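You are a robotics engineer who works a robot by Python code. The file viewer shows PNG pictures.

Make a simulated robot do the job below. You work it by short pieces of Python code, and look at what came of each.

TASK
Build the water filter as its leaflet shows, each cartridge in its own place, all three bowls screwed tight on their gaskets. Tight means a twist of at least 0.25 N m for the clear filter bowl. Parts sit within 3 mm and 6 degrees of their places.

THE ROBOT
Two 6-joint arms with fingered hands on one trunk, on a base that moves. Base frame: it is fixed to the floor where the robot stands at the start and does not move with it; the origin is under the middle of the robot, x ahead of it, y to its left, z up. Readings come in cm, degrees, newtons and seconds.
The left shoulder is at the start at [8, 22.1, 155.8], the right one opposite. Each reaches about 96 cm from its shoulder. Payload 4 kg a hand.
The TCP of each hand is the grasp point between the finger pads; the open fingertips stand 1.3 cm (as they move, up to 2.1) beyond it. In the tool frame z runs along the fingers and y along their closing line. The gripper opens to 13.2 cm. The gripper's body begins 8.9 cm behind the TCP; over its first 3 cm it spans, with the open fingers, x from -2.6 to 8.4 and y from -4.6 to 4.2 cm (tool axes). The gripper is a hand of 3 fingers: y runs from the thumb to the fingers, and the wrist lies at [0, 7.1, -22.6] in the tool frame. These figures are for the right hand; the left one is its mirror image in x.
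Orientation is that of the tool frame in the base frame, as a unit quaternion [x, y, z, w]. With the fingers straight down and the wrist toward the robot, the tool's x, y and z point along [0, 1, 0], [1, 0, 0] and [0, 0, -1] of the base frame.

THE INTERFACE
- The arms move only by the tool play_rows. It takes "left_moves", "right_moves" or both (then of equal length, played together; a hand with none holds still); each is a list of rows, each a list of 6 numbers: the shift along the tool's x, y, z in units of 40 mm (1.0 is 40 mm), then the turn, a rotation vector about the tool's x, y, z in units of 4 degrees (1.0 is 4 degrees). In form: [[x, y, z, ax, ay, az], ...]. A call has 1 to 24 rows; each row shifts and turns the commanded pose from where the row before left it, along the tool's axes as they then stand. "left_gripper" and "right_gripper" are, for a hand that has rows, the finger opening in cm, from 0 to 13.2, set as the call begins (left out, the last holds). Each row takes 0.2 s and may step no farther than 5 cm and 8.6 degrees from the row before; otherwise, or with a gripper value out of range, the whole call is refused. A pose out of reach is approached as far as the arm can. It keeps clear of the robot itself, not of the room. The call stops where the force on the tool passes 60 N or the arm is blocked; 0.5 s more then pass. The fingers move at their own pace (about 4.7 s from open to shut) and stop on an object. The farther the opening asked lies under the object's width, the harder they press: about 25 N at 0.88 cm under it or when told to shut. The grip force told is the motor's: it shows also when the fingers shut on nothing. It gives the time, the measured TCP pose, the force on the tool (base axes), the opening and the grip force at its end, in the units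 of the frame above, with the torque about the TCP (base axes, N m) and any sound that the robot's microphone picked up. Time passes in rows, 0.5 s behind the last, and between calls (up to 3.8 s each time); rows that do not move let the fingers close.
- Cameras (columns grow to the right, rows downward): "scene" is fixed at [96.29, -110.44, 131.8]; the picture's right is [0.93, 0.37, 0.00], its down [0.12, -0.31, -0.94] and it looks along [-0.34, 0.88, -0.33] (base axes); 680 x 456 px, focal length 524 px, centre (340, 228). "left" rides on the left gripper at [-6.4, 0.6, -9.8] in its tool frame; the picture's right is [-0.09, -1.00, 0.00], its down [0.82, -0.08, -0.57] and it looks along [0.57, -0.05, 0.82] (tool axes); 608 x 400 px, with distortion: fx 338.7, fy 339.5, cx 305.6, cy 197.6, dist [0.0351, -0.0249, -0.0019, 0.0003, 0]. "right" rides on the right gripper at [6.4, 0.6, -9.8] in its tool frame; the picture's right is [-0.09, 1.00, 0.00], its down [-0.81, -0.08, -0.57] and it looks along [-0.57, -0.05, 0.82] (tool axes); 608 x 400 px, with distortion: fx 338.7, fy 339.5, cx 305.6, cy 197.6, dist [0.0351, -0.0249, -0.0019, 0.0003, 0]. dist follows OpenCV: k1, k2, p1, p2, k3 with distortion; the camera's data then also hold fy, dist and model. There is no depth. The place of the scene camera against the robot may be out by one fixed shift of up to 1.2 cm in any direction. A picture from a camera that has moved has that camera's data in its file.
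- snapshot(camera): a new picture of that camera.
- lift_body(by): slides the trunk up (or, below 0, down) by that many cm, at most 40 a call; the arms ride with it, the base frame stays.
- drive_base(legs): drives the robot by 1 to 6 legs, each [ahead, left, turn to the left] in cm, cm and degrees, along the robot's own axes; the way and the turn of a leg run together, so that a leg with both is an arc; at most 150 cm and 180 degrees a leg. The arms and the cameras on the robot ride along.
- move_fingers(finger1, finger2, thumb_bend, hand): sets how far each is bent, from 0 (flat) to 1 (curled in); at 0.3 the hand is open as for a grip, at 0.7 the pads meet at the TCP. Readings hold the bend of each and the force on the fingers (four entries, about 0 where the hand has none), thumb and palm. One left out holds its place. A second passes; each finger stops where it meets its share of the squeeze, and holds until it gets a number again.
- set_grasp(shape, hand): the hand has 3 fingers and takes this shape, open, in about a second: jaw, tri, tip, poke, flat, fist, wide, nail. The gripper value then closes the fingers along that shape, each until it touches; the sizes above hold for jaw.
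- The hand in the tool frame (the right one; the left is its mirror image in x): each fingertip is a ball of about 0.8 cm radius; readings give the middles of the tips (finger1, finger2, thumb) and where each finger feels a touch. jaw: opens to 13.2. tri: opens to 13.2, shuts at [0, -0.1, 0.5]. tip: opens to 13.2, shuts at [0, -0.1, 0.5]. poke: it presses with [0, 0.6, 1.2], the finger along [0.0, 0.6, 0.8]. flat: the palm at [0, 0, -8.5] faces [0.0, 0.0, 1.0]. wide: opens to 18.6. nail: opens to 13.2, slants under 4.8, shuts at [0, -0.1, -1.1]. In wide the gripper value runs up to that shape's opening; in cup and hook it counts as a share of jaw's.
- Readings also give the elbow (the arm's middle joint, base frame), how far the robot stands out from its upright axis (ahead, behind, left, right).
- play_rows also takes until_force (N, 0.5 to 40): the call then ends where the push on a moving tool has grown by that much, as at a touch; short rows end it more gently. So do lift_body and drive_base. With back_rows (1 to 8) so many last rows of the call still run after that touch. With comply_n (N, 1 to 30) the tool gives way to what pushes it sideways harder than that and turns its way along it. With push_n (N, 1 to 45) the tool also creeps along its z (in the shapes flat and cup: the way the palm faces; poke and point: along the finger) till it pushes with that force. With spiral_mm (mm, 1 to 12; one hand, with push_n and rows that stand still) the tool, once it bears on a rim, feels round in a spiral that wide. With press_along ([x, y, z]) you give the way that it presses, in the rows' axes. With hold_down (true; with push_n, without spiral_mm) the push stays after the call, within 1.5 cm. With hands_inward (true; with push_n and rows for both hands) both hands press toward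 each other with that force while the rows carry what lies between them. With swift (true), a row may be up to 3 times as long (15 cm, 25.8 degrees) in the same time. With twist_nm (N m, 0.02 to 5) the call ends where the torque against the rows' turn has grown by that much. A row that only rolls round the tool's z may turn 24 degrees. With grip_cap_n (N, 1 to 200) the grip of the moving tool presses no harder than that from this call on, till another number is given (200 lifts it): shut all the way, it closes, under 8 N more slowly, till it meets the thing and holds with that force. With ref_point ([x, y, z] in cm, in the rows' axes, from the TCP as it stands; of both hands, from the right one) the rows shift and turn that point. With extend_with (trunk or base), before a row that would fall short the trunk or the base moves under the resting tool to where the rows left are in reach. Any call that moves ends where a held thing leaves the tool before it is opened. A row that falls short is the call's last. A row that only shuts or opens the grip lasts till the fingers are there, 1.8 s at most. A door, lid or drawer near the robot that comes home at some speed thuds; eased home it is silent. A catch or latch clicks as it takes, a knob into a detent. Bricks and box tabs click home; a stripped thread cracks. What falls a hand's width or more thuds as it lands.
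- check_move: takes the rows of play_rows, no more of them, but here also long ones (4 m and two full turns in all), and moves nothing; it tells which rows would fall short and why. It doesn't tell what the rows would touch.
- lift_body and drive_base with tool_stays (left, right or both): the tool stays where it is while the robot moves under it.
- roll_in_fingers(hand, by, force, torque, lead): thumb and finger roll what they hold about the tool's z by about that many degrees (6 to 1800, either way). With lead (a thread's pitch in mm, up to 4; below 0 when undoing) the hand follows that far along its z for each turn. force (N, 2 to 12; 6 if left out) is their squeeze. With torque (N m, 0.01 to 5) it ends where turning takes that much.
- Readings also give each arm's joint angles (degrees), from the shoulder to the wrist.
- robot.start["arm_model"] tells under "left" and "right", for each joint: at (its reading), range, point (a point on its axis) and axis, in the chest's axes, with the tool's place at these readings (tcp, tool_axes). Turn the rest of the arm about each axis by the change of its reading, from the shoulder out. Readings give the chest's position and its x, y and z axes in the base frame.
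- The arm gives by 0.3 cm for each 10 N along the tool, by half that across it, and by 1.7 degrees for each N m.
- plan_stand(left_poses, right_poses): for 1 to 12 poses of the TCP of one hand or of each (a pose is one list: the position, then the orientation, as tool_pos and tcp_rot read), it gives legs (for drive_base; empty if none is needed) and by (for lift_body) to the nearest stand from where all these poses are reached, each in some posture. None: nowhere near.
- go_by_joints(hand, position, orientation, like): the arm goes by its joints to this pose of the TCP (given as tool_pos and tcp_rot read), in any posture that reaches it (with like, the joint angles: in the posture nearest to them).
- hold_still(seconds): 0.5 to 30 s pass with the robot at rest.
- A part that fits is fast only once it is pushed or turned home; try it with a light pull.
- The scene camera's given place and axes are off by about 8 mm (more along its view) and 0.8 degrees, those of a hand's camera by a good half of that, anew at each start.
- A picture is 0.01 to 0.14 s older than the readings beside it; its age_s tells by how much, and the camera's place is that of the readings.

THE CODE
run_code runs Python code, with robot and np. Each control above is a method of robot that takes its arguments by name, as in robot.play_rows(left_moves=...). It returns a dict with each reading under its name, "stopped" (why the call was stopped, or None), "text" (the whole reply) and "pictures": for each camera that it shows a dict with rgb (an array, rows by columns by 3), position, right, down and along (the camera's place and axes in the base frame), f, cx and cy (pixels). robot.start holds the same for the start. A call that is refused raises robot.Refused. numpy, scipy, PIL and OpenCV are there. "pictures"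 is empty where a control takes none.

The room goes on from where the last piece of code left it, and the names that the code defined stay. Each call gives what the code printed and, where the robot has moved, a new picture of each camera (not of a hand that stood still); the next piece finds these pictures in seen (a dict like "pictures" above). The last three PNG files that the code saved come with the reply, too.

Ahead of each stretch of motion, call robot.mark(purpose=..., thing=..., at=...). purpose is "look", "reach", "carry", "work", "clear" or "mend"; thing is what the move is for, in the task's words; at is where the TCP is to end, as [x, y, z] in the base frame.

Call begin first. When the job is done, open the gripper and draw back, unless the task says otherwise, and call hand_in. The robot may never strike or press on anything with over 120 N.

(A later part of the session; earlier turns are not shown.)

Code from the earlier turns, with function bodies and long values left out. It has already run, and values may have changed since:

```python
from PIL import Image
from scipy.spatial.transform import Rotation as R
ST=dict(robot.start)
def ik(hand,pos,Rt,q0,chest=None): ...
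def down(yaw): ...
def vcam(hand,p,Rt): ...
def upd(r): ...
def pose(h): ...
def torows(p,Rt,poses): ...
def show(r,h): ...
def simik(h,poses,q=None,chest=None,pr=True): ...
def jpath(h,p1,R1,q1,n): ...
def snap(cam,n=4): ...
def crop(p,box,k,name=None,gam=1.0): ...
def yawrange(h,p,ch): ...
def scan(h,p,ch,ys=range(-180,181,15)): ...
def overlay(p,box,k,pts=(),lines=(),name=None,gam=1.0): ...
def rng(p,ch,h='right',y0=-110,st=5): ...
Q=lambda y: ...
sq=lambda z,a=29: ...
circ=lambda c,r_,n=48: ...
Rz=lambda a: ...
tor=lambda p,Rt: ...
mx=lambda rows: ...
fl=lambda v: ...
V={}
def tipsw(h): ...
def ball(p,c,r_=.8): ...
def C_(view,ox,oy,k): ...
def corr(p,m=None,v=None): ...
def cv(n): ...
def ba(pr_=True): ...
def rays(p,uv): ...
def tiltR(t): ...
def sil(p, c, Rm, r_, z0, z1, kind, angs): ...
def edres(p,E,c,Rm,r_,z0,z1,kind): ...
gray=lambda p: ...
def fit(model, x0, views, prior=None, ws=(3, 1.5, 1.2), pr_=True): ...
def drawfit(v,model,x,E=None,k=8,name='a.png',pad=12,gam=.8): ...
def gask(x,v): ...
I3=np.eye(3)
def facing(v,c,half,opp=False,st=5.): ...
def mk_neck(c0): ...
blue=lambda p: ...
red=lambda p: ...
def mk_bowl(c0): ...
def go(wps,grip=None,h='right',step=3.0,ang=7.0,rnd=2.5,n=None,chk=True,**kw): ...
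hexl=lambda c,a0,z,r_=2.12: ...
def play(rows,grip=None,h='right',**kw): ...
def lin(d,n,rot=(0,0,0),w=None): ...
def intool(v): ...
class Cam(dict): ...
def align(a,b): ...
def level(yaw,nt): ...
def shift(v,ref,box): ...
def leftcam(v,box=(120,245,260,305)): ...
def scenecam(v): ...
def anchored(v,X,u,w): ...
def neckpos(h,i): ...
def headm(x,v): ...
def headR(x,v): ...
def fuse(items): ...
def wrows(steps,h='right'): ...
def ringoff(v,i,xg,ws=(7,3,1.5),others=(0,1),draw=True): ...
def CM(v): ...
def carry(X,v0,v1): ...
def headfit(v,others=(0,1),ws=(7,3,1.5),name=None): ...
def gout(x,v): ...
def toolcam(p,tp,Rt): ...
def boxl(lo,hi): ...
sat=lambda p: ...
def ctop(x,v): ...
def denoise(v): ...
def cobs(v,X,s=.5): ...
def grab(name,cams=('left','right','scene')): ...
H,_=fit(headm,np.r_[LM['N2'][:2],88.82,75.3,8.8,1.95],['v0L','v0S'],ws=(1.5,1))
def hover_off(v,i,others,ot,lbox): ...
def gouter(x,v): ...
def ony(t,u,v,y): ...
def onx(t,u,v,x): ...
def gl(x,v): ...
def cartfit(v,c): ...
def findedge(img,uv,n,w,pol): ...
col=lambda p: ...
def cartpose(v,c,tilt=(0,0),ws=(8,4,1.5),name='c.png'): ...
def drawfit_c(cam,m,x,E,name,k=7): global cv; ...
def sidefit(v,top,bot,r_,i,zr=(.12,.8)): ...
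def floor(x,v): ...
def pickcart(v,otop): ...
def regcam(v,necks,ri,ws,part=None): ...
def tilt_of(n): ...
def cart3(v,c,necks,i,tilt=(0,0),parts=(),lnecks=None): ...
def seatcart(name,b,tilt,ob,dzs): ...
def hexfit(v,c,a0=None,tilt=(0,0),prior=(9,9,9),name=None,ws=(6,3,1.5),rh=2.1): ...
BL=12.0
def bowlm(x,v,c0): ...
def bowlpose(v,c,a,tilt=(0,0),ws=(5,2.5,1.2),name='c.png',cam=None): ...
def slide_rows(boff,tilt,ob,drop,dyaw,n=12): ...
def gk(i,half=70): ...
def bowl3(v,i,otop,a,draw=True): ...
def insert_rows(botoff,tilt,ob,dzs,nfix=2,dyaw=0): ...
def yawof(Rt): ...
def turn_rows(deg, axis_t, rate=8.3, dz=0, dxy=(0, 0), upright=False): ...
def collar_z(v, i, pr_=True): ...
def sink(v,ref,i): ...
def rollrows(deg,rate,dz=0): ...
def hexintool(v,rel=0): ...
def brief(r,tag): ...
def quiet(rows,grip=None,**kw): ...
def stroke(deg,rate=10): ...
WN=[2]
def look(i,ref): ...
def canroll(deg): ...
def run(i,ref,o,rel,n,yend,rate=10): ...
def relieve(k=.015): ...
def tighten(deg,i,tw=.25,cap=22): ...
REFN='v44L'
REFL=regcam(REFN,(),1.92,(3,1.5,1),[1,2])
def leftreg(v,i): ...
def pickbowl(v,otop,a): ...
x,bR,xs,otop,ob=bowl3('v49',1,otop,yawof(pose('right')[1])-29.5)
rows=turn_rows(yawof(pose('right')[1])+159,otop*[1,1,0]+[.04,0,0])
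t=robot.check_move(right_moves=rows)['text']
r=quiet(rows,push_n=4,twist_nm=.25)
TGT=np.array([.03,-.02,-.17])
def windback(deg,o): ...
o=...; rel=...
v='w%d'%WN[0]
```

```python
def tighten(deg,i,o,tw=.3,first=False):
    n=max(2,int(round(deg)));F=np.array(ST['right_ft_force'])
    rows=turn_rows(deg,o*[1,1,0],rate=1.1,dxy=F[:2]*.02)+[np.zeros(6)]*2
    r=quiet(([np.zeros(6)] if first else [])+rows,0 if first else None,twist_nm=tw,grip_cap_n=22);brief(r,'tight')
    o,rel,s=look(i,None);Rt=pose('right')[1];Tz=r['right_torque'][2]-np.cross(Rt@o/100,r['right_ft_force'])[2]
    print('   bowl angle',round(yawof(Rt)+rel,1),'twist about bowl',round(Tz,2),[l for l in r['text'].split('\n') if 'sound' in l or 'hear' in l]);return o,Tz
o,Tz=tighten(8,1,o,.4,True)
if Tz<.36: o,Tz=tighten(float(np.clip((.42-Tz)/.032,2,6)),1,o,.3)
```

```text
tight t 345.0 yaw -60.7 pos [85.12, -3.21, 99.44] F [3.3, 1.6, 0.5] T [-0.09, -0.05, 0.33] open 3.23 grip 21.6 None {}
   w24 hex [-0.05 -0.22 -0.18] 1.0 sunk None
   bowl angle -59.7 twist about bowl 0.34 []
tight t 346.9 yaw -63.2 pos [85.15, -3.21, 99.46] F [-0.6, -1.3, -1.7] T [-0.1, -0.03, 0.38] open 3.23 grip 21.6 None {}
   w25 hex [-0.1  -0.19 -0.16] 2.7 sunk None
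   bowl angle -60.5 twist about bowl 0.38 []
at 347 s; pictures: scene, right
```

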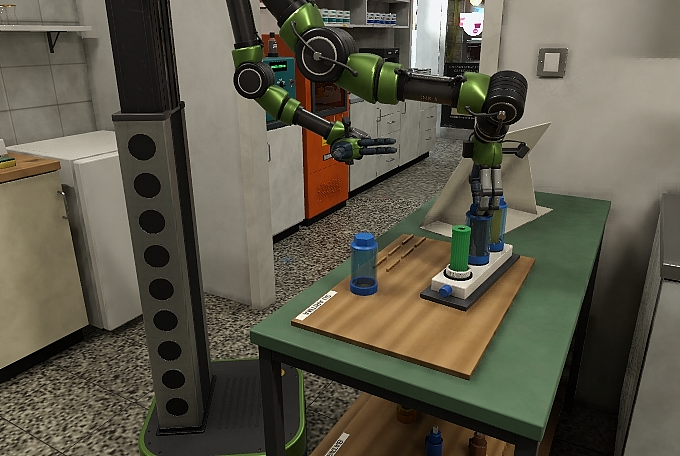

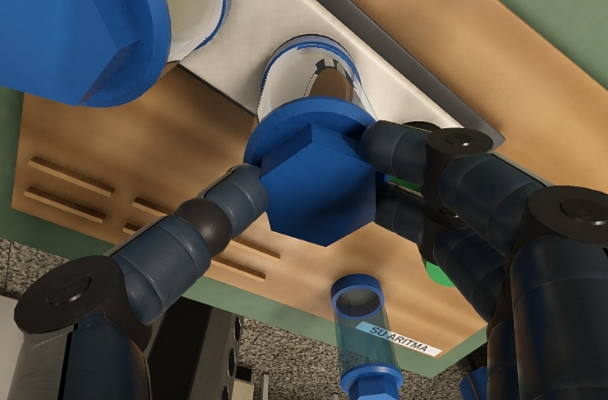

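```python
o,Tz=tighten(2,1,np.array([-.28,.24,0]),.2)
grab('v50',('scene','right'));print(shift('v50S','v44S',(420,275,475,310)),shift('v50S','v44S',(490,255,525,295)))
assert r['right_torque'] is not None and ST['right_torque'][2]>.33
p,Rt=pose('right')
robot.mark(purpose='clear',thing='clear filter bowl',at=fl(p+[0,0,3.5]))
r=quiet([np.zeros(6)]+wrows([[0,0,.6],[0,0,1.2],[0,0,1.2],[0,0,.6]]),5.2);brief(r,'clear')
Ac=np.array([64.44,-17.72,95.2])
robot.mark(purpose='reach',thing='clear filter bowl',at=fl(Ac))
r=go([(Ac+[4,2.5,6.5],down(-98)),(Ac+[0,0,2.4],down(-85.4))],step=3.2)
grab('v51');p,Rt=pose('right')
hx=hexfit('v51R',Ac,4.6,rh=2.12,ws=(10,5,2,1.2));x,b,otop,ob=bowlpose('v51R',hx[:3],hx[3],ws=(2,1.5,1.2))
```

```text
tight t 348.0 yaw -64.9 pos [85.17, -3.26, 99.28] F [-0.6, 1.9, -2.6] T [-0.03, -0.02, 0.44] open 3.23 grip 22.8 None {}
   w26 hex [ 0.31  0.1  -0.77] 2.5 sunk None
   bowl angle -62.4 twist about bowl 0.43 []
(array([-0.45, -0.22], dtype=float32), 0.9655839550725062) (array([-0.11, -0.39], dtype=float32), 0.9597149210353183)
clear t 350.7 yaw -65.9 pos [85.03, -3.46, 103.08] F [-0.5, 0.3, -0.1] T [0.0, -0.04, 0.0] open 5.14 grip 0.0 None {}
t 354.0 stopped: None | pos [64.59, -17.5, 97.28] rot [0.999, 0.039, -0.001, -0.003] F [0.4, 0.1, 0.5] T [0.0, 0.0, -0.01] open 5.14 grip 0.0 q [43.2, -2.9, 0.0, 97.8, 39.2, -107.5, 76.7]
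{"right joints allow a turn about the tool's z of": [90.0, -10.0]}
hex [ 64.42 -17.62  95.09   5.12] inliers 68
bowl [ 64.41 -17.62  95.08  -0.01   0.09   5.12] n 105 med 0.13 | tool top [-0.19  0.11  2.1 ] bottom [-0.19  0.19 14.1 ] flat-vs-hand 0.6
at 354 s; pictures: scene, right, c.png
```

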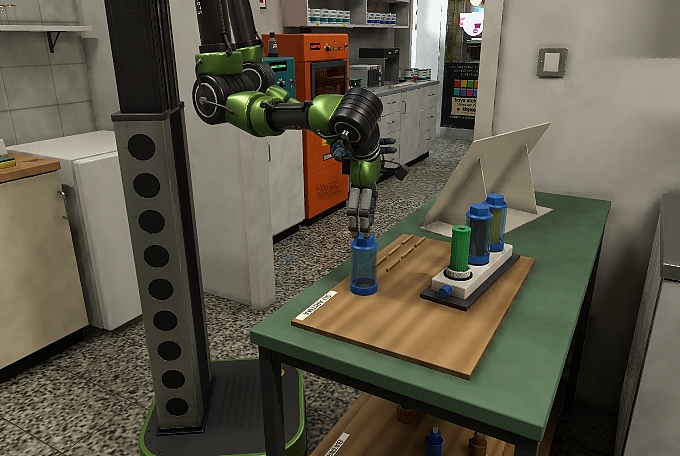

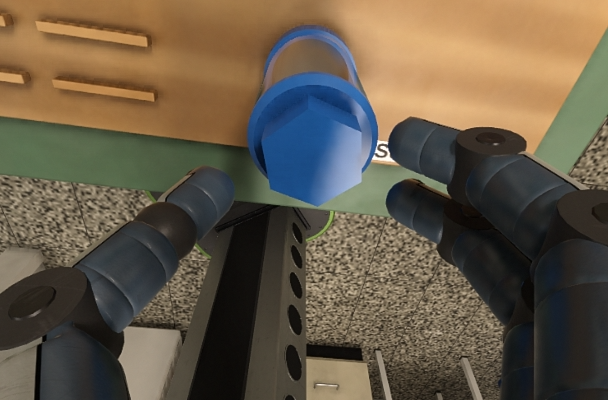

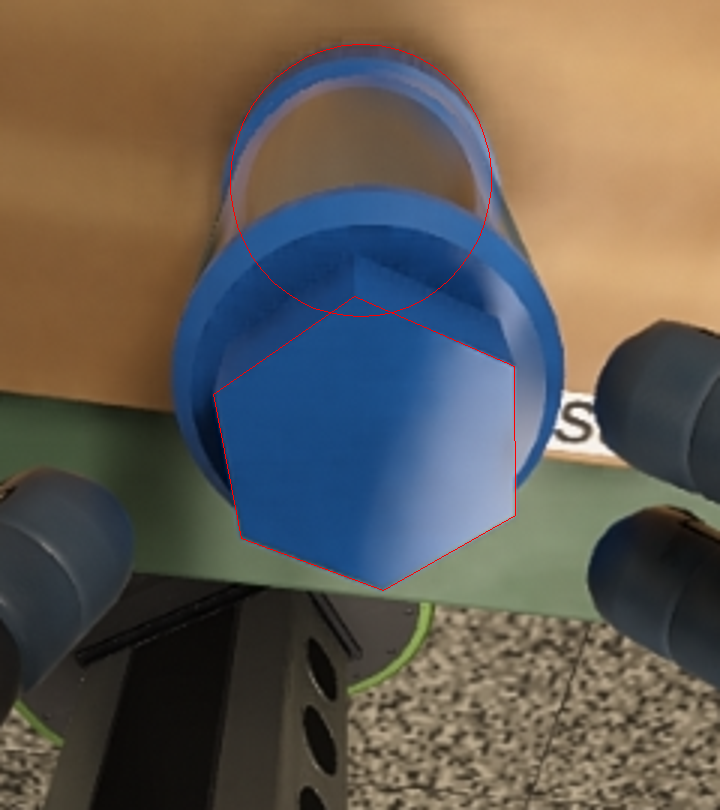

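```python
s,cc=shift('v51L',REFN,(235,270,375,365));d=Cam(REFL);d['rgb']=V['v51L']['rgb'];d['cx']+=s[0];d['cy']+=s[1];print(s,cc)
N=neckpos(H,2)
s1,a1,b1=sidefit(d,N+[0,0,8.4],N-[0,0,1.6],1.72,2,(.3,.9));s2,a2,b2=sidefit('v51S',N+[0,0,8.4],N-[0,0,1.6],1.72,2,(.3,.9))
dxy=np.linalg.solve(np.array([s1[:2],s2[:2]]),[.4*a1+.6*b1,.4*a2+.6*b2]);print('neck 3 moved',dxy)
assert np.abs(dxy).max()<.5
H[:2]+=dxy;REFN='v51L';REFL=d;N=neckpos(H,2)
x,b,otop,ob=pickbowl('v52',otop,5.1)
p,Rt=pose('right')
robot.mark(purpose='carry',thing='clear filter bowl',at=fl(N+[0,0,11.2]))
Rd=level(-90,(otop-ob)/BL);tg=N+[0,0,9.5]-Rd@ob
r=go([(p+[.3,0,4],down(-90)),(p+[8,2,16.3],down(-102)),(tg+[-2,-.6,1.1],down(-93)),(tg,Rd)],step=2.6,rnd=3.0)
grab('v53');p,Rt=pose('right');x,b,otop,ob=bowlpose('v53R',p+Rt@otop,-90-30,ws=(3,2,1.2))
print('bottom-neck',b-N)
crop(V['v53L'],(130,20,330,250),4,'a.png',.8)
```

```text
[ 0.14 -0.04] 0.9952804426022388
side dir [-0.67 -0.74  0.  ] bottom -0.03 top 0.01
side dir [ 0.99  0.13 -0.  ] bottom -0.09 top -0.08
neck 3 moved [-0.1   0.09]
t 355.2 stopped: None | pos [64.35, -17.66, 95.11] rot [0.999, 0.039, -0.001, -0.003] F [-0.6, 0.8, -0.1] T [0.01, -0.03, 0.0] open 5.14 grip 0.1 q [43.4, -2.8, 0.0, 94.2, 38.5, -104.8, 74.2]
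tips [[1.15, 3.35, 0.57], [-1.19, 3.34, 0.63], [-0.02, -3.44, 0.37]] ff [0.0, 0.0, 0.0, 0.0, 0.0, 0.0] {"right joints allow a turn about the tool's z of": [90.0, -20.0]}
t 357.0 stopped: None | pos [64.46, -17.7, 95.02] rot [0.999, 0.039, -0.001, -0.003] F [0.1, 0.3, -0.1] T [-0.04, -0.01, 0.01] open 3.29 grip 14.8 q [43.5, -2.8, 0.0, 94.1, 38.5, -104.8, 74.0]
tips [[1.21, 2.43, 0.52], [-1.23, 2.4, 0.53], [0.02, -2.45, 0.31]] ff [6.5, 7.6, 0.0, 0.2, 14.3, 0.0] {'left_mean force': [-0.07, -0.16, -0.03], 'right_mean force': [-0.13, -0.09, 0.1], 'right_touch': [[1.01, 1.75, 0.56], [-1.14, 1.72, 0.48], [0.0, -1.77, 0.21]], "right joints allow a turn about the tool's z of": [90.0, -20.0]}
bowl [ 64.43 -17.7   95.15   0.66  -0.11   4.46] n 100 med 0.1 | tool top [-0.04 -0.01 -0.17] bottom [ 0.02 -0.08 11.83] flat-vs-hand -0.0
t 360.4 stopped: None | pos [82.51, -12.21, 110.52] rot [1.0, 0.0, 0.002, 0.004] F [0.6, 0.5, -0.5] T [-0.01, 0.03, 0.0] open 3.29 grip 14.8 q [31.7, 23.9, 0.0, 85.2, 41.8, -107.7, 98.4]
{'right_touch': [[0.98, 1.85, 0.52], [-1.11, 1.72, 0.48], [0.02, -1.79, 0.33]], "right joints allow a turn about the tool's z of": [80.0, -10.0]}
bowl [  82.54  -12.13  110.66    0.05   -0.57 -119.98] n 101 med 0.09 | tool top [-0.06 -0.03 -0.17] bottom [ 0.01 -0.14 11.83] flat-vs-hand 0.0
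bottom-neck [-0.06  0.03  9.84]
at 360 s; pictures: scene, right, c.png, a.png
```

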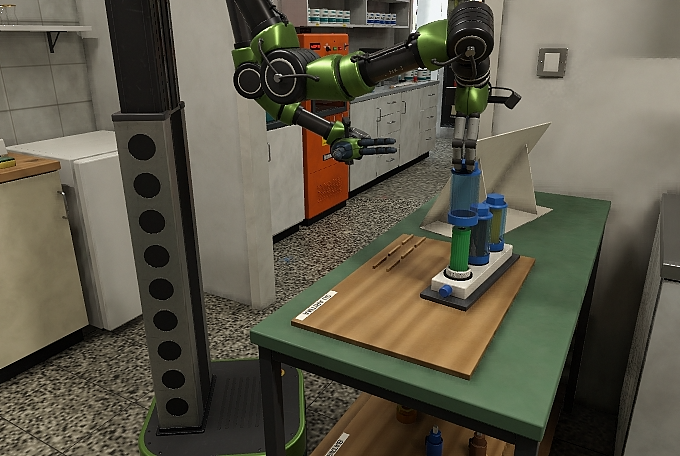

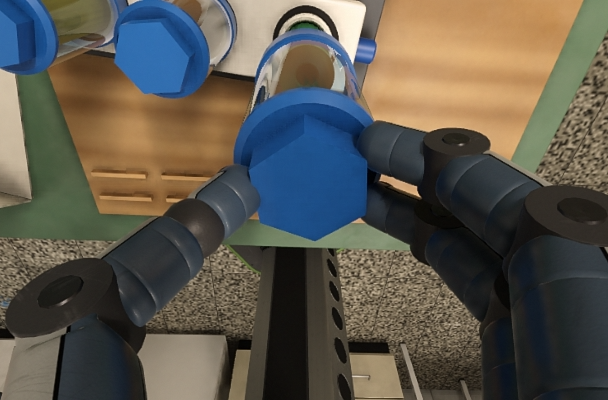

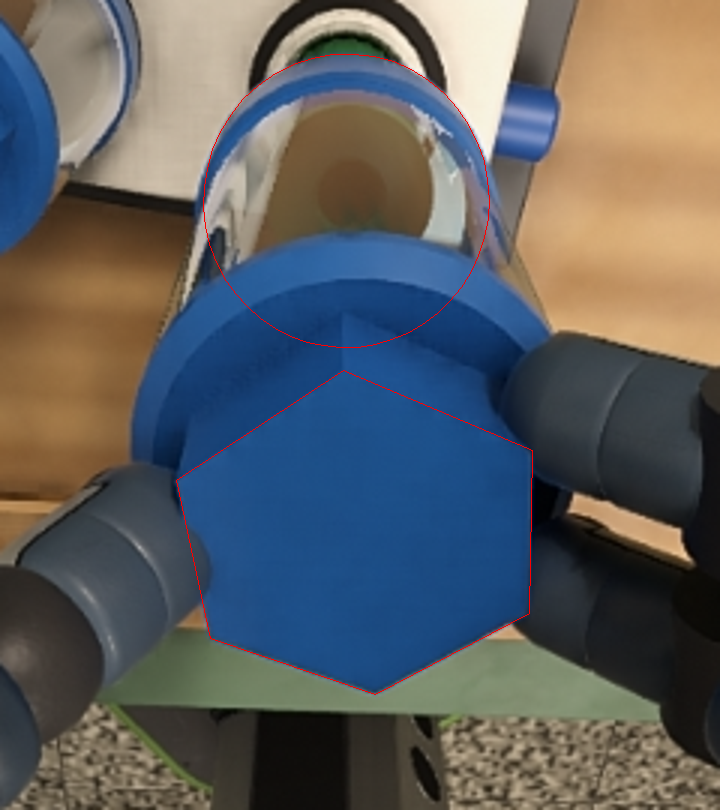

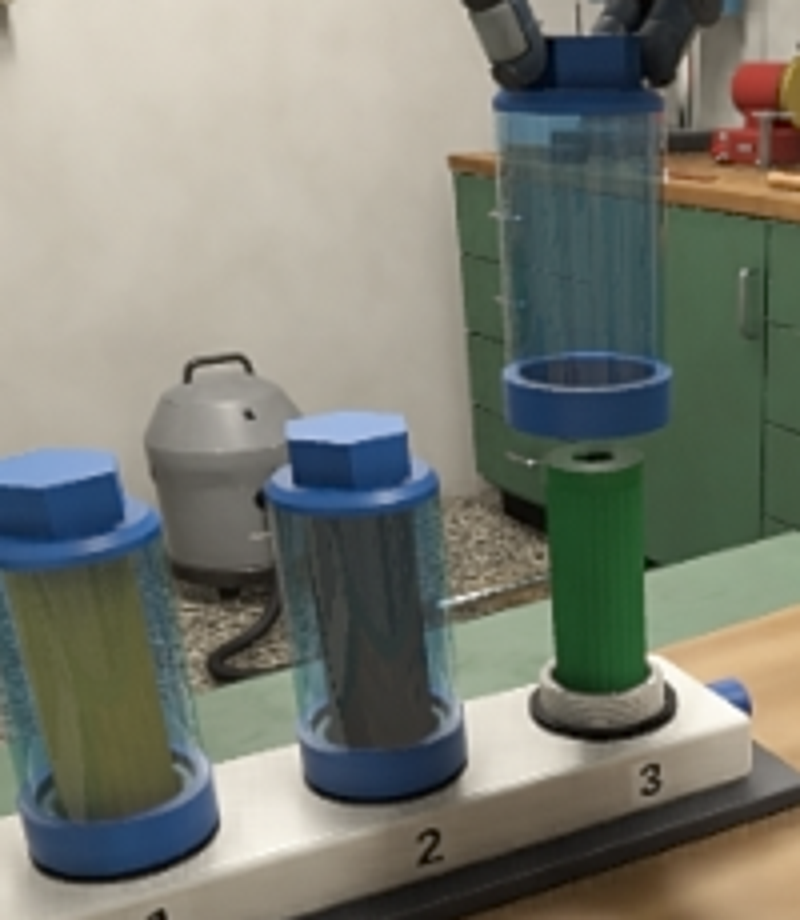

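```python
def minq5(rows):
    p,Rt=pose('right');q=np.array(ST['right_joint angles'],float);q0,_=ik('right',p,Rt,q);off=q[5]-q0[5];m=0
    for w in rows:
        p=p+Rt@np.array(w[:3])*4;Rt=Rt@R.from_rotvec(np.radians(np.array(w[3:])*4)).as_matrix();q,e=ik('right',p,Rt,q);m=min(m,q[5]+off-10*e)
    return m
for dy in(38,35,32,29,26,22):
    rows=slide_rows([-.06,.03],x[3:5],ob,9.0,dy);m=minq5(rows)
    if m>-113.5: break
print(dy,m);assert robot.check_move(right_moves=rows)['text'].startswith('every')
r=play(rows,until_force=5)
grab('v54')
x,bR,xs,otop,ob=bowl3('v54',2,otop,yawof(pose('right')[1])-30);print('unregistered',pose('right')[0]+pose('right')[1]@ob-N)
crop(V['v54S'],(425,200,495,295),10,'b.png',.8)
```

```text
32 -112.3539043548038
t 365.4 stopped: None | pos [82.69, -12.07, 101.6] rot [0.961, 0.277, -0.004, 0.003] F [0.2, -0.6, -0.8] T [0.02, -0.02, 0.0] open 3.29 grip 14.8 q [30.1, 29.6, 0.0, 61.3, 33.9, -113.0, 61.4]
tips [[1.21, 2.43, 0.52], [-1.23, 2.4, 0.53], [0.02, -2.45, 0.31]] ff [6.8, 7.5, 0.0, 0.0, 14.3, 0.0] {'right_touch': [[1.0, 1.81, 0.51], [-1.04, 1.8, 0.46], [-0.01, -1.78, 0.24]], "right joints allow a turn about the tool's z of": [110.0, 0.0]}
bowl [ 82.73 -12.07 101.74   0.11   0.   -87.75] n 103 med 0.08 | tool top [-0.02 -0.01 -0.14] bottom [ 0.1  -0.08 11.86] flat-vs-hand 0.1
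left shift [ 0.01 -0.12] 0.81
bottom-neck: right cam [0.   0.21 0.92] side cams [ 0.1  -0.06  0.82] tilts [0.11 0.  ] [-2.19 -1.51]
unregistered [0.01 0.1  0.92]
at 365 s; pictures: scene, right, a.png, b.png
```

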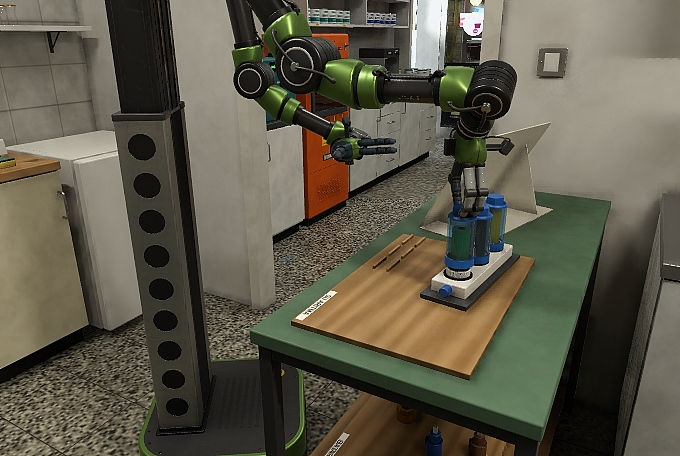

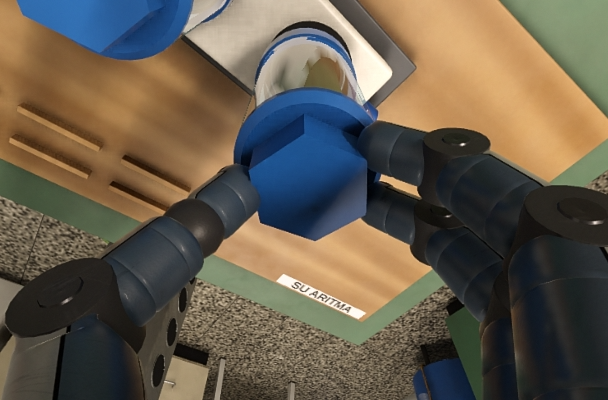

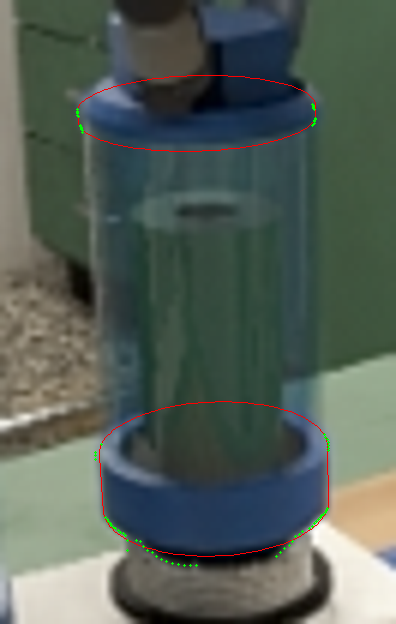

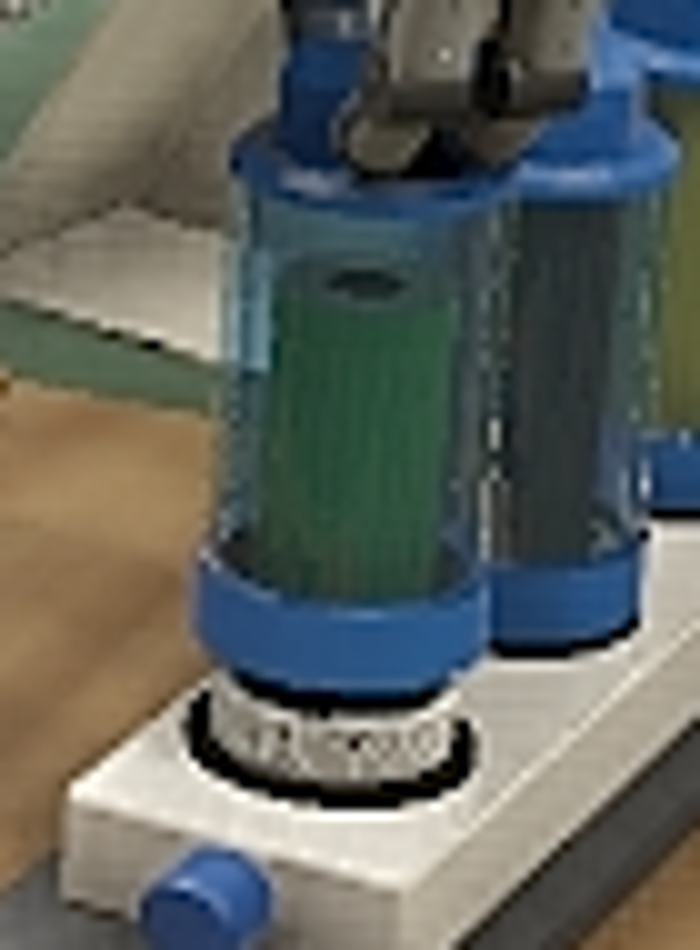

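```python
rows=insert_rows([.03,.05],[.1,0],ob,[.2,.3,.25,.2,.2,.2,.2,.2,.2])
t=robot.check_move(right_moves=rows)['text'];assert t.startswith('every'),t
r=play(rows,until_force=4)
grab('v55');x,bR,xs,otop,ob=bowl3('v55',2,otop,yawof(pose('right')[1])-30)
assert bR[2]<-.42 and np.abs(x[3:5]).max()<1.3
rows=turn_rows(yawof(pose('right')[1])+170,otop*[1,1,0]+[.04,0,0])
t=robot.check_move(right_moves=rows)['text'];assert t.startswith('every'),t
robot.mark(purpose='work',thing='clear filter bowl',at=fl(pose('right')[0]-[0,0,.6]))
r=quiet(rows,push_n=4,twist_nm=.25);brief(r,'turn');print(r['right_joint angles'])
o,rel,s=look(2,'v55');print(minq5(rollrows(-121,16)))
```

```text
t 367.5 stopped: stopped in row 8 (right hand): the force on the tool changed by as much as was asked; the commanded pose now lies on the row's line, as far along as the tool got | pos [82.64, -12.19, 100.02] rot [0.961, 0.277, -0.004, 0.004] F [1.4, -0.1, -0.3] T [-0.03, 0.0, -0.03] open 3.29 grip 15.2 q [30.3, 30.0, 0.0, 58.1, 33.3, -110.7, 59.7]
tips [[1.21, 2.43, 0.52], [-1.23, 2.4, 0.53], [0.02, -2.45, 0.31]] ff [7.2, 7.5, 0.1, 0.1, 14.2, 0.1] {'right_touch': [[0.98, 1.8, 0.52], [-1.12, 1.81, 0.5], [0.03, -1.76, 0.28]], "right joints allow a turn about the tool's z of": [110.0, -10.0], 'stopped in row 8 (right hand)': "the force on the tool changed by as much as was asked; the commanded pose now lies on the row's line, as far along as the tool got"}
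bowl [ 82.75 -12.25 100.14   0.1   -0.59 -87.68] n 105 med 0.1 | tool top [ 0.02 -0.01 -0.15] bottom [ 0.25 -0.03 11.84] flat-vs-hand 0.2
left shift [ 0.27 -0.17] 0.82
bottom-neck: right cam [ 0.17  0.09 -0.67] side cams [ 0.06 -0.09 -0.84] tilts [ 0.1  -0.59] [-0.58 -0.02]
turn t 371.1 yaw -169.9 pos [82.74, -12.17, 100.01] F [0.7, -3.1, 2.9] T [0.02, 0.1, 0.02] open 3.27 grip 15.2 None {}
[25.6, 11.2, 0.0, 85.7, 7.6, -57.8, 169.0]
   w27 hex [-0.   -0.   -0.18] 0.7 sunk (0.047, 0.98)
-113.25432471331385
at 371 s; pictures: scene, right, a.png
```

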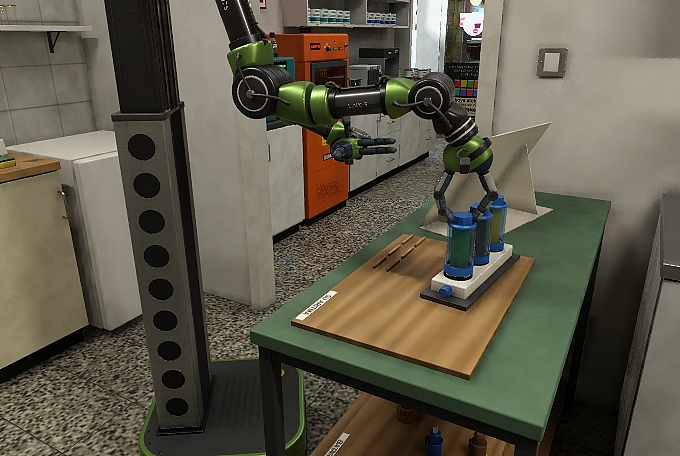

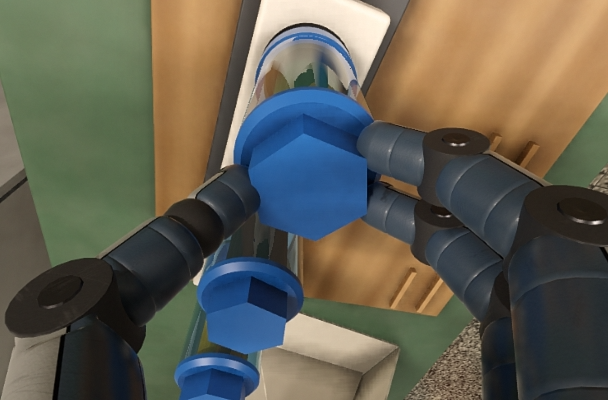

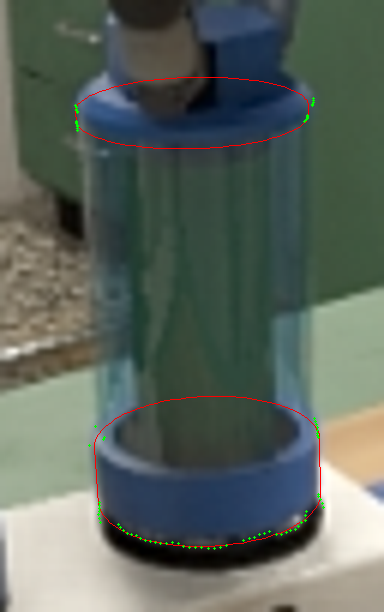

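```python
TGT=np.array([-.02,-.02,-.17])
def windback2(deg,dw):
    p,Rt=pose('right');R2=Rz(6)@align(Rt[:,2],np.array([0,0,-1.]))@Rt
    rows=[np.zeros(6)]+torows(p,Rt,[(p+np.clip(dw,-.2,.2),R2)])+rollrows(-(deg-6),16)
    t=robot.check_move(right_moves=[fl(x) for x in rows])['text'];assert t.startswith('every'),t
    r=quiet(rows,4.8);brief(r,'back');return r
def run2(i,ref,dw,rel,n,yend,rate):
    for k in range(n):
        back=120+rel
        while minq5(rollrows(-back,30))<-114.2: back-=1
        r=windback2(back,dw)
        if r['stopped']: break
        of,rel0,_=look(i,ref);dw=.8*pose('right')[1]@(of-TGT)
        r=stroke(yawof(pose('right')[1])-yend,rate);o,rel,s=look(i,ref)
        if r['stopped'] or abs(rel-rel0)>4 or np.linalg.norm(r['right_ft_force'])>10: break
    return dw,o,rel
dw=pose('right')[1]@(o-TGT)+np.array(ST['right_ft_force'])*[.045,.045,.03]
dw,o,rel=run2(2,'v55',dw,rel,4,-170,10)
```

```text
back t 375.6 yaw -49.4 pos [82.63, -12.13, 99.84] F [-0.3, -0.2, 0.0] T [-0.01, -0.02, 0.02] open 4.75 grip 0.1 None {}
   w28 hex [ 0.08 -0.01 -0.29] 0.3 sunk (0.045, 0.97)
turn t 380.1 yaw -170.2 pos [82.71, -12.34, 99.77] F [-2.6, 1.3, -0.3] T [-0.04, 0.19, 0.04] open 3.24 grip 10.4 None {}
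   w29 hex [-0.01  0.03 -0.29] 1.1 sunk (0.095, 0.98)
back t 383.6 yaw -49.0 pos [82.77, -12.02, 99.77] F [-0.2, -0.2, 0.3] T [-0.02, 0.0, 0.01] open 4.66 grip 0.0 None {}
   w30 hex [-0.2   0.03 -0.27] -0.1 sunk (0.088, 0.98)
turn t 387.9 yaw -170.0 pos [82.78, -12.4, 99.8] F [-1.5, -5.3, 0.7] T [-0.06, 0.25, 0.02] open 3.24 grip 9.7 None {}
   w31 hex [-0.21 -0.05 -0.21] -0.2 sunk (0.145, 0.96)
back t 392.3 yaw -50.1 pos [82.74, -12.29, 99.79] F [0.3, -0.6, 0.1] T [-0.03, -0.03, -0.01] open 4.76 grip 0.1 None {}
   w32 hex [ 0.06 -0.16 -0.15] 0.1 sunk (0.138, 0.97)
turn t 396.7 yaw -170.3 pos [82.54, -12.12, 99.94] F [-3.3, 4.8, 0.4] T [0.03, 0.19, 0.03] open 3.28 grip 9.7 None {}
   w33 hex [-0.01 -0.08 -0.18] 1.1 sunk (0.192, 0.94)
back t 400.8 yaw -49.0 pos [82.63, -12.08, 99.69] F [0.2, -0.4, -1.0] T [0.0, 0.02, 0.04] open 4.71 grip 0.0 None {}
   w34 hex [-0.06  0.13 -0.13] -0.5 sunk (0.176, 0.94)
turn t 405.3 yaw -170.0 pos [82.64, -12.18, 99.8] F [-0.9, -1.9, -0.6] T [0.0, 0.06, 0.02] open 3.12 grip 10.0 None {}
   w35 hex [-0.04 -0.04 -0.09] -0.2 sunk (0.24, 0.92)
at 405 s; pictures: scene
```

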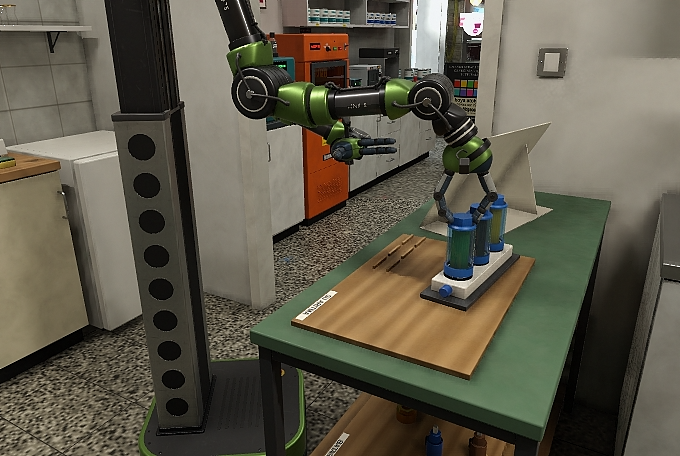

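```python
for k in range(6):
    dw,o,rel=run2(2,'v55',dw*.6,rel,1,-170,10 if k<3 else 6)
    if ST['stopped'] or abs(rel)>4 or np.linalg.norm(ST['right_ft_force'])>10: break
v='w%d'%WN[0]
crop(V[v+'L'],(125,165,325,255),7,'a.png',gam=.6)
```

```text
back t 408.9 yaw -49.9 pos [82.66, -12.36, 99.73] F [0.3, 0.6, 0.3] T [-0.02, -0.01, 0.03] open 4.72 grip 0.1 None {}
   w36 hex [-0.01 -0.13 -0.09] -0.1 sunk (0.236, 0.92)
turn t 413.5 yaw -170.2 pos [82.69, -12.24, 99.67] F [-3.7, 1.1, -0.2] T [-0.03, 0.08, 0.04] open 3.26 grip 9.9 None {}
   w37 hex [-0.03 -0.02 -0.14] 1.2 sunk (0.295, 0.89)
back t 417.1 yaw -48.9 pos [82.77, -12.16, 99.63] F [0.6, 0.4, 0.7] T [-0.01, 0.01, 0.01] open 4.86 grip 0.0 None {}
   w38 hex [-0.05  0.05 -0.11] -0.0 sunk (0.285, 0.9)
turn t 421.4 yaw -170.3 pos [82.86, -12.29, 99.56] F [-1.5, -2.5, 0.4] T [-0.04, 0.03, 0.04] open 3.38 grip 9.8 None {}
   w39 hex [-0.06  0.03 -0.14] 1.0 sunk (0.348, 0.86)
back t 425.0 yaw -49.0 pos [82.7, -12.27, 99.64] F [0.2, 0.0, -0.1] T [-0.02, 0.0, 0.02] open 4.72 grip 0.1 None {}
   w40 hex [ 0.03  0.04 -0.06] -0.3 sunk (0.338, 0.87)
turn t 429.3 yaw -169.9 pos [82.7, -12.27, 99.47] F [0.0, 1.8, 2.3] T [0.01, 0.08, 0.05] open 3.18 grip 10.2 None {}
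   w41 hex [-0.   -0.   -0.15] 0.6 sunk (0.41, 0.83)
back t 432.9 yaw -49.3 pos [82.73, -12.27, 99.51] F [-0.4, -0.2, 0.0] T [0.0, 0.02, 0.02] open 4.72 grip 0.1 None {}
   w42 hex [ 0.02 -0.12 -0.11] -0.2 sunk (0.402, 0.84)
turn t 438.8 yaw -169.7 pos [82.64, -12.2, 99.43] F [-0.7, 0.7, 0.2] T [0.0, 0.03, 0.05] open 3.27 grip 9.7 None {}
   w43 hex [-0.01 -0.01 -0.18] 0.7 sunk (0.492, 0.8)
back t 442.7 yaw -49.5 pos [82.84, -12.09, 99.38] F [-0.5, 0.1, 0.0] T [0.0, 0.0, -0.01] open 4.72 grip 0.1 None {}
   w44 hex [-0.06  0.04 -0.23] 0.6 sunk (0.487, 0.79)
turn t 445.6 yaw -78.3 pos [82.7, -12.26, 99.31] F [-0.6, -0.1, 0.6] T [-0.11, -0.02, -0.13] open 3.28 grip 9.5 stopped in row 8 (right hand): the torque grew by the amount asked; the commanded pose is now the measured one {}
   w45 hex [-0.03 -0.05 -0.24] 0.9 sunk (0.487, 0.79)
at 446 s; pictures: scene, right, a.png
```

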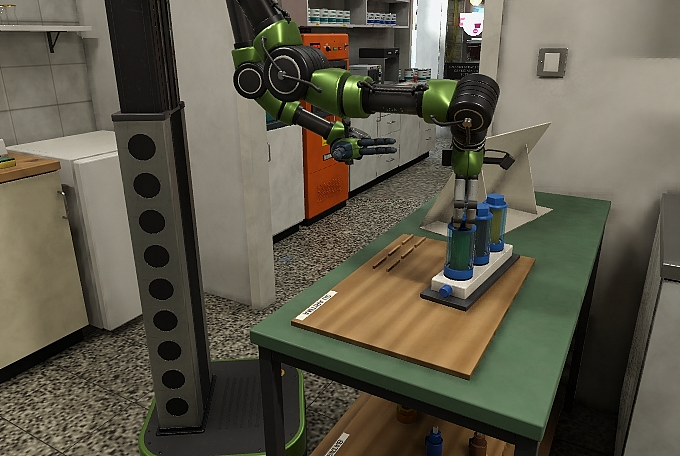

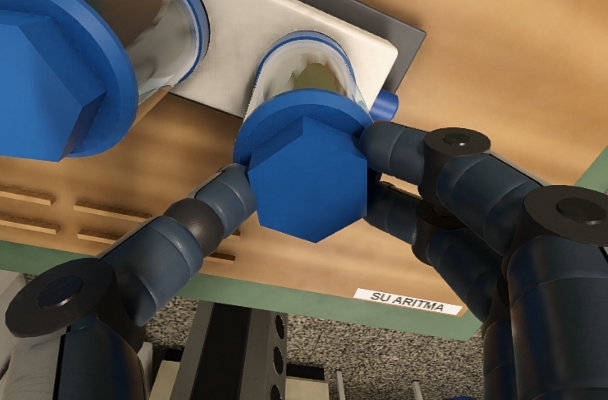

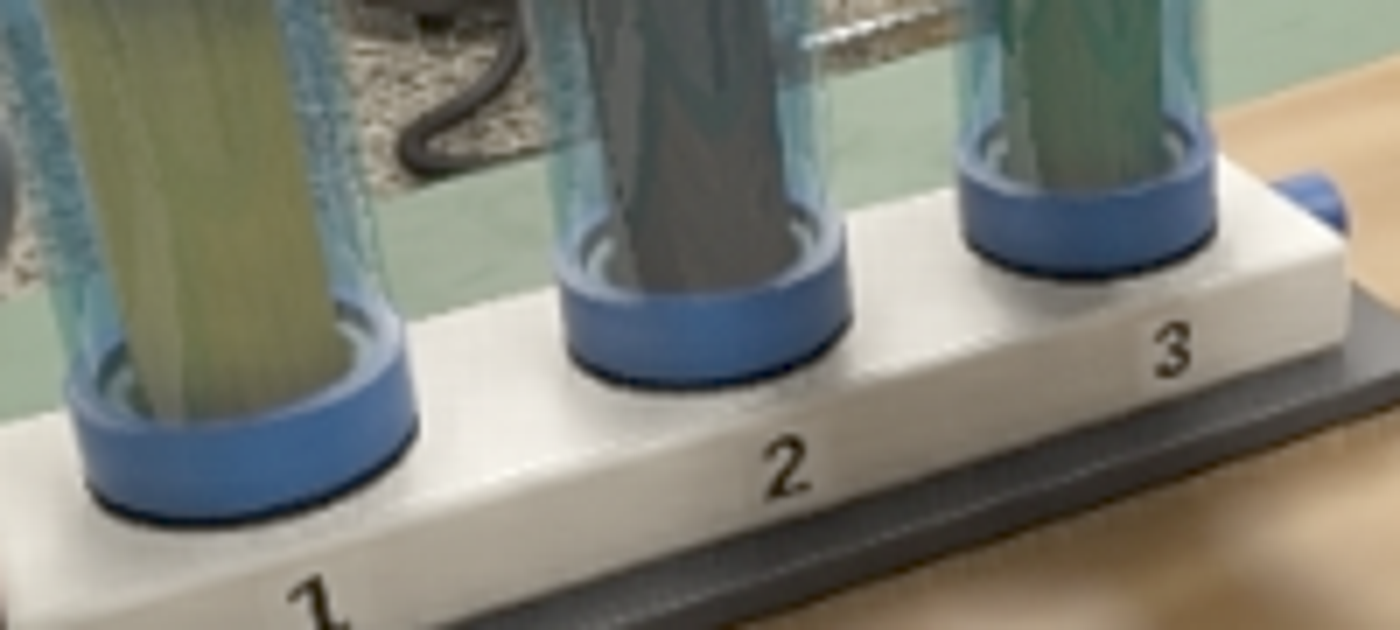

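```python
o,Tz=tighten(11,2,o,.58,True)
for k in range(2):
    if Tz<.39 and not ST['stopped']: o,Tz=tighten(float(np.clip((.45-Tz)/.03,2,6)),2,np.clip(o,-.3,.3),.3)
grab('v56',('scene','right'));print(shift('v56S','v51S',(420,283,475,310)),shift('v56S','v51S',(490,255,525,295)))
```

```text
tight t 450.1 yaw -88.5 pos [82.73, -12.22, 99.33] F [-0.5, -0.9, 0.3] T [-0.36, -0.12, 0.45] open 3.24 grip 21.9 None {}
   w46 hex [-0.07  0.03 -0.21] 4.1 sunk None
   bowl angle -84.4 twist about bowl 0.45 []
(array([-0.11,  0.01], dtype=float32), 0.9721503843874877) (array([ 0.14, -0.06], dtype=float32), 0.9893358403547247)
at 450 s; pictures: scene, right
```

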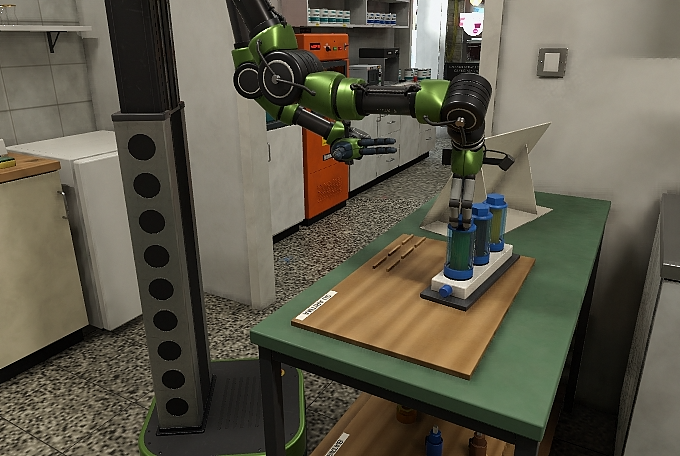

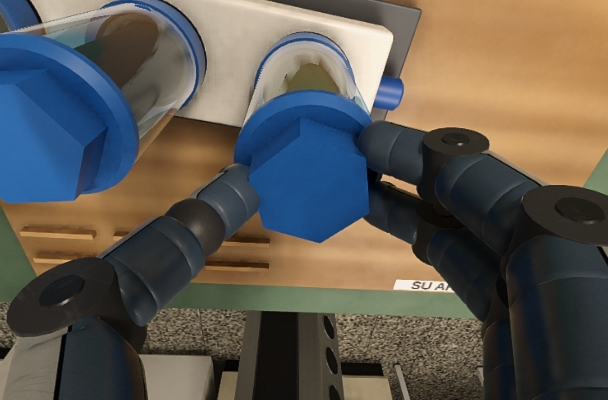

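```python
p,Rt=pose('right')
robot.mark(purpose='clear',thing='clear filter bowl',at=[66,-24,108.])
r=quiet([np.zeros(6)]+wrows([[0,0,.6],[0,0,1.2],[0,0,1.4],[0,0,1.0]]),5.4);brief(r,'clear')
grab('v57')
r=go([([66,-24,108],down(-122))],grip=10,step=3)
grab('v58')
s,cc=shift('v58L',REFN,(235,270,375,365));d=Cam(REFL);d['rgb']=V['v58L']['rgb'];d['cx']+=s[0];d['cy']+=s[1]
for i in range(3):
    N=neckpos(H,i)
    def m(x,vv): return [(x[:3],I3,2.88,1.55,1.55,'out',facing(vv,N,80,st=3.),0,col),(x[:3],I3,2.75,10.0,10.2,'out',facing(vv,N,100,st=3.),0,col)]
    x,E=fit(m,N-[0,0,1.2],[d,'v58S'],prior=[.1,.1,1],ws=(2,1.2,1),pr_=False);print('bowl',i+1,'foot vs neck top',x-N)
print(hexfit('v57R',neckpos(H,2)+[0,0,10.8],-84.4-30,rh=2.12))
crop(V['v58L'],(105,110,345,300),6,'a.png',.8)
crop(V['v58S'],(410,185,530,320),9,'b.png',.8)
print([l for l in r['text'].split('\n') if 'sound' in l.lower()])
```

```text
clear t 452.4 yaw -89.1 pos [82.7, -12.13, 103.38] F [0.2, 0.0, 0.7] T [0.01, 0.02, 0.01] open 5.31 grip 0.1 None {}
t 454.8 stopped: None | pos [65.99, -23.99, 108.18] rot [0.962, -0.274, -0.001, 0.001] F [-1.1, -0.5, -0.7] T [-0.01, 0.03, 0.01] open 9.98 grip 0.0 q [52.8, -1.8, 0.0, 115.1, 41.3, -104.3, 109.3]
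{"right joints allow a turn about the tool's z of": [60.0, -10.0]}
bowl 1 foot vs neck top [ 0.04  0.02 -1.03]
bowl 2 foot vs neck top [ 0.05 -0.   -1.06]
bowl 3 foot vs neck top [ 0.02 -0.05 -1.08]
hex [  82.64  -12.13   99.49 -113.89] inliers 67
[  82.64  -12.13   99.49 -113.89]
[]
at 455 s; pictures: scene, right, a.png, b.png
```

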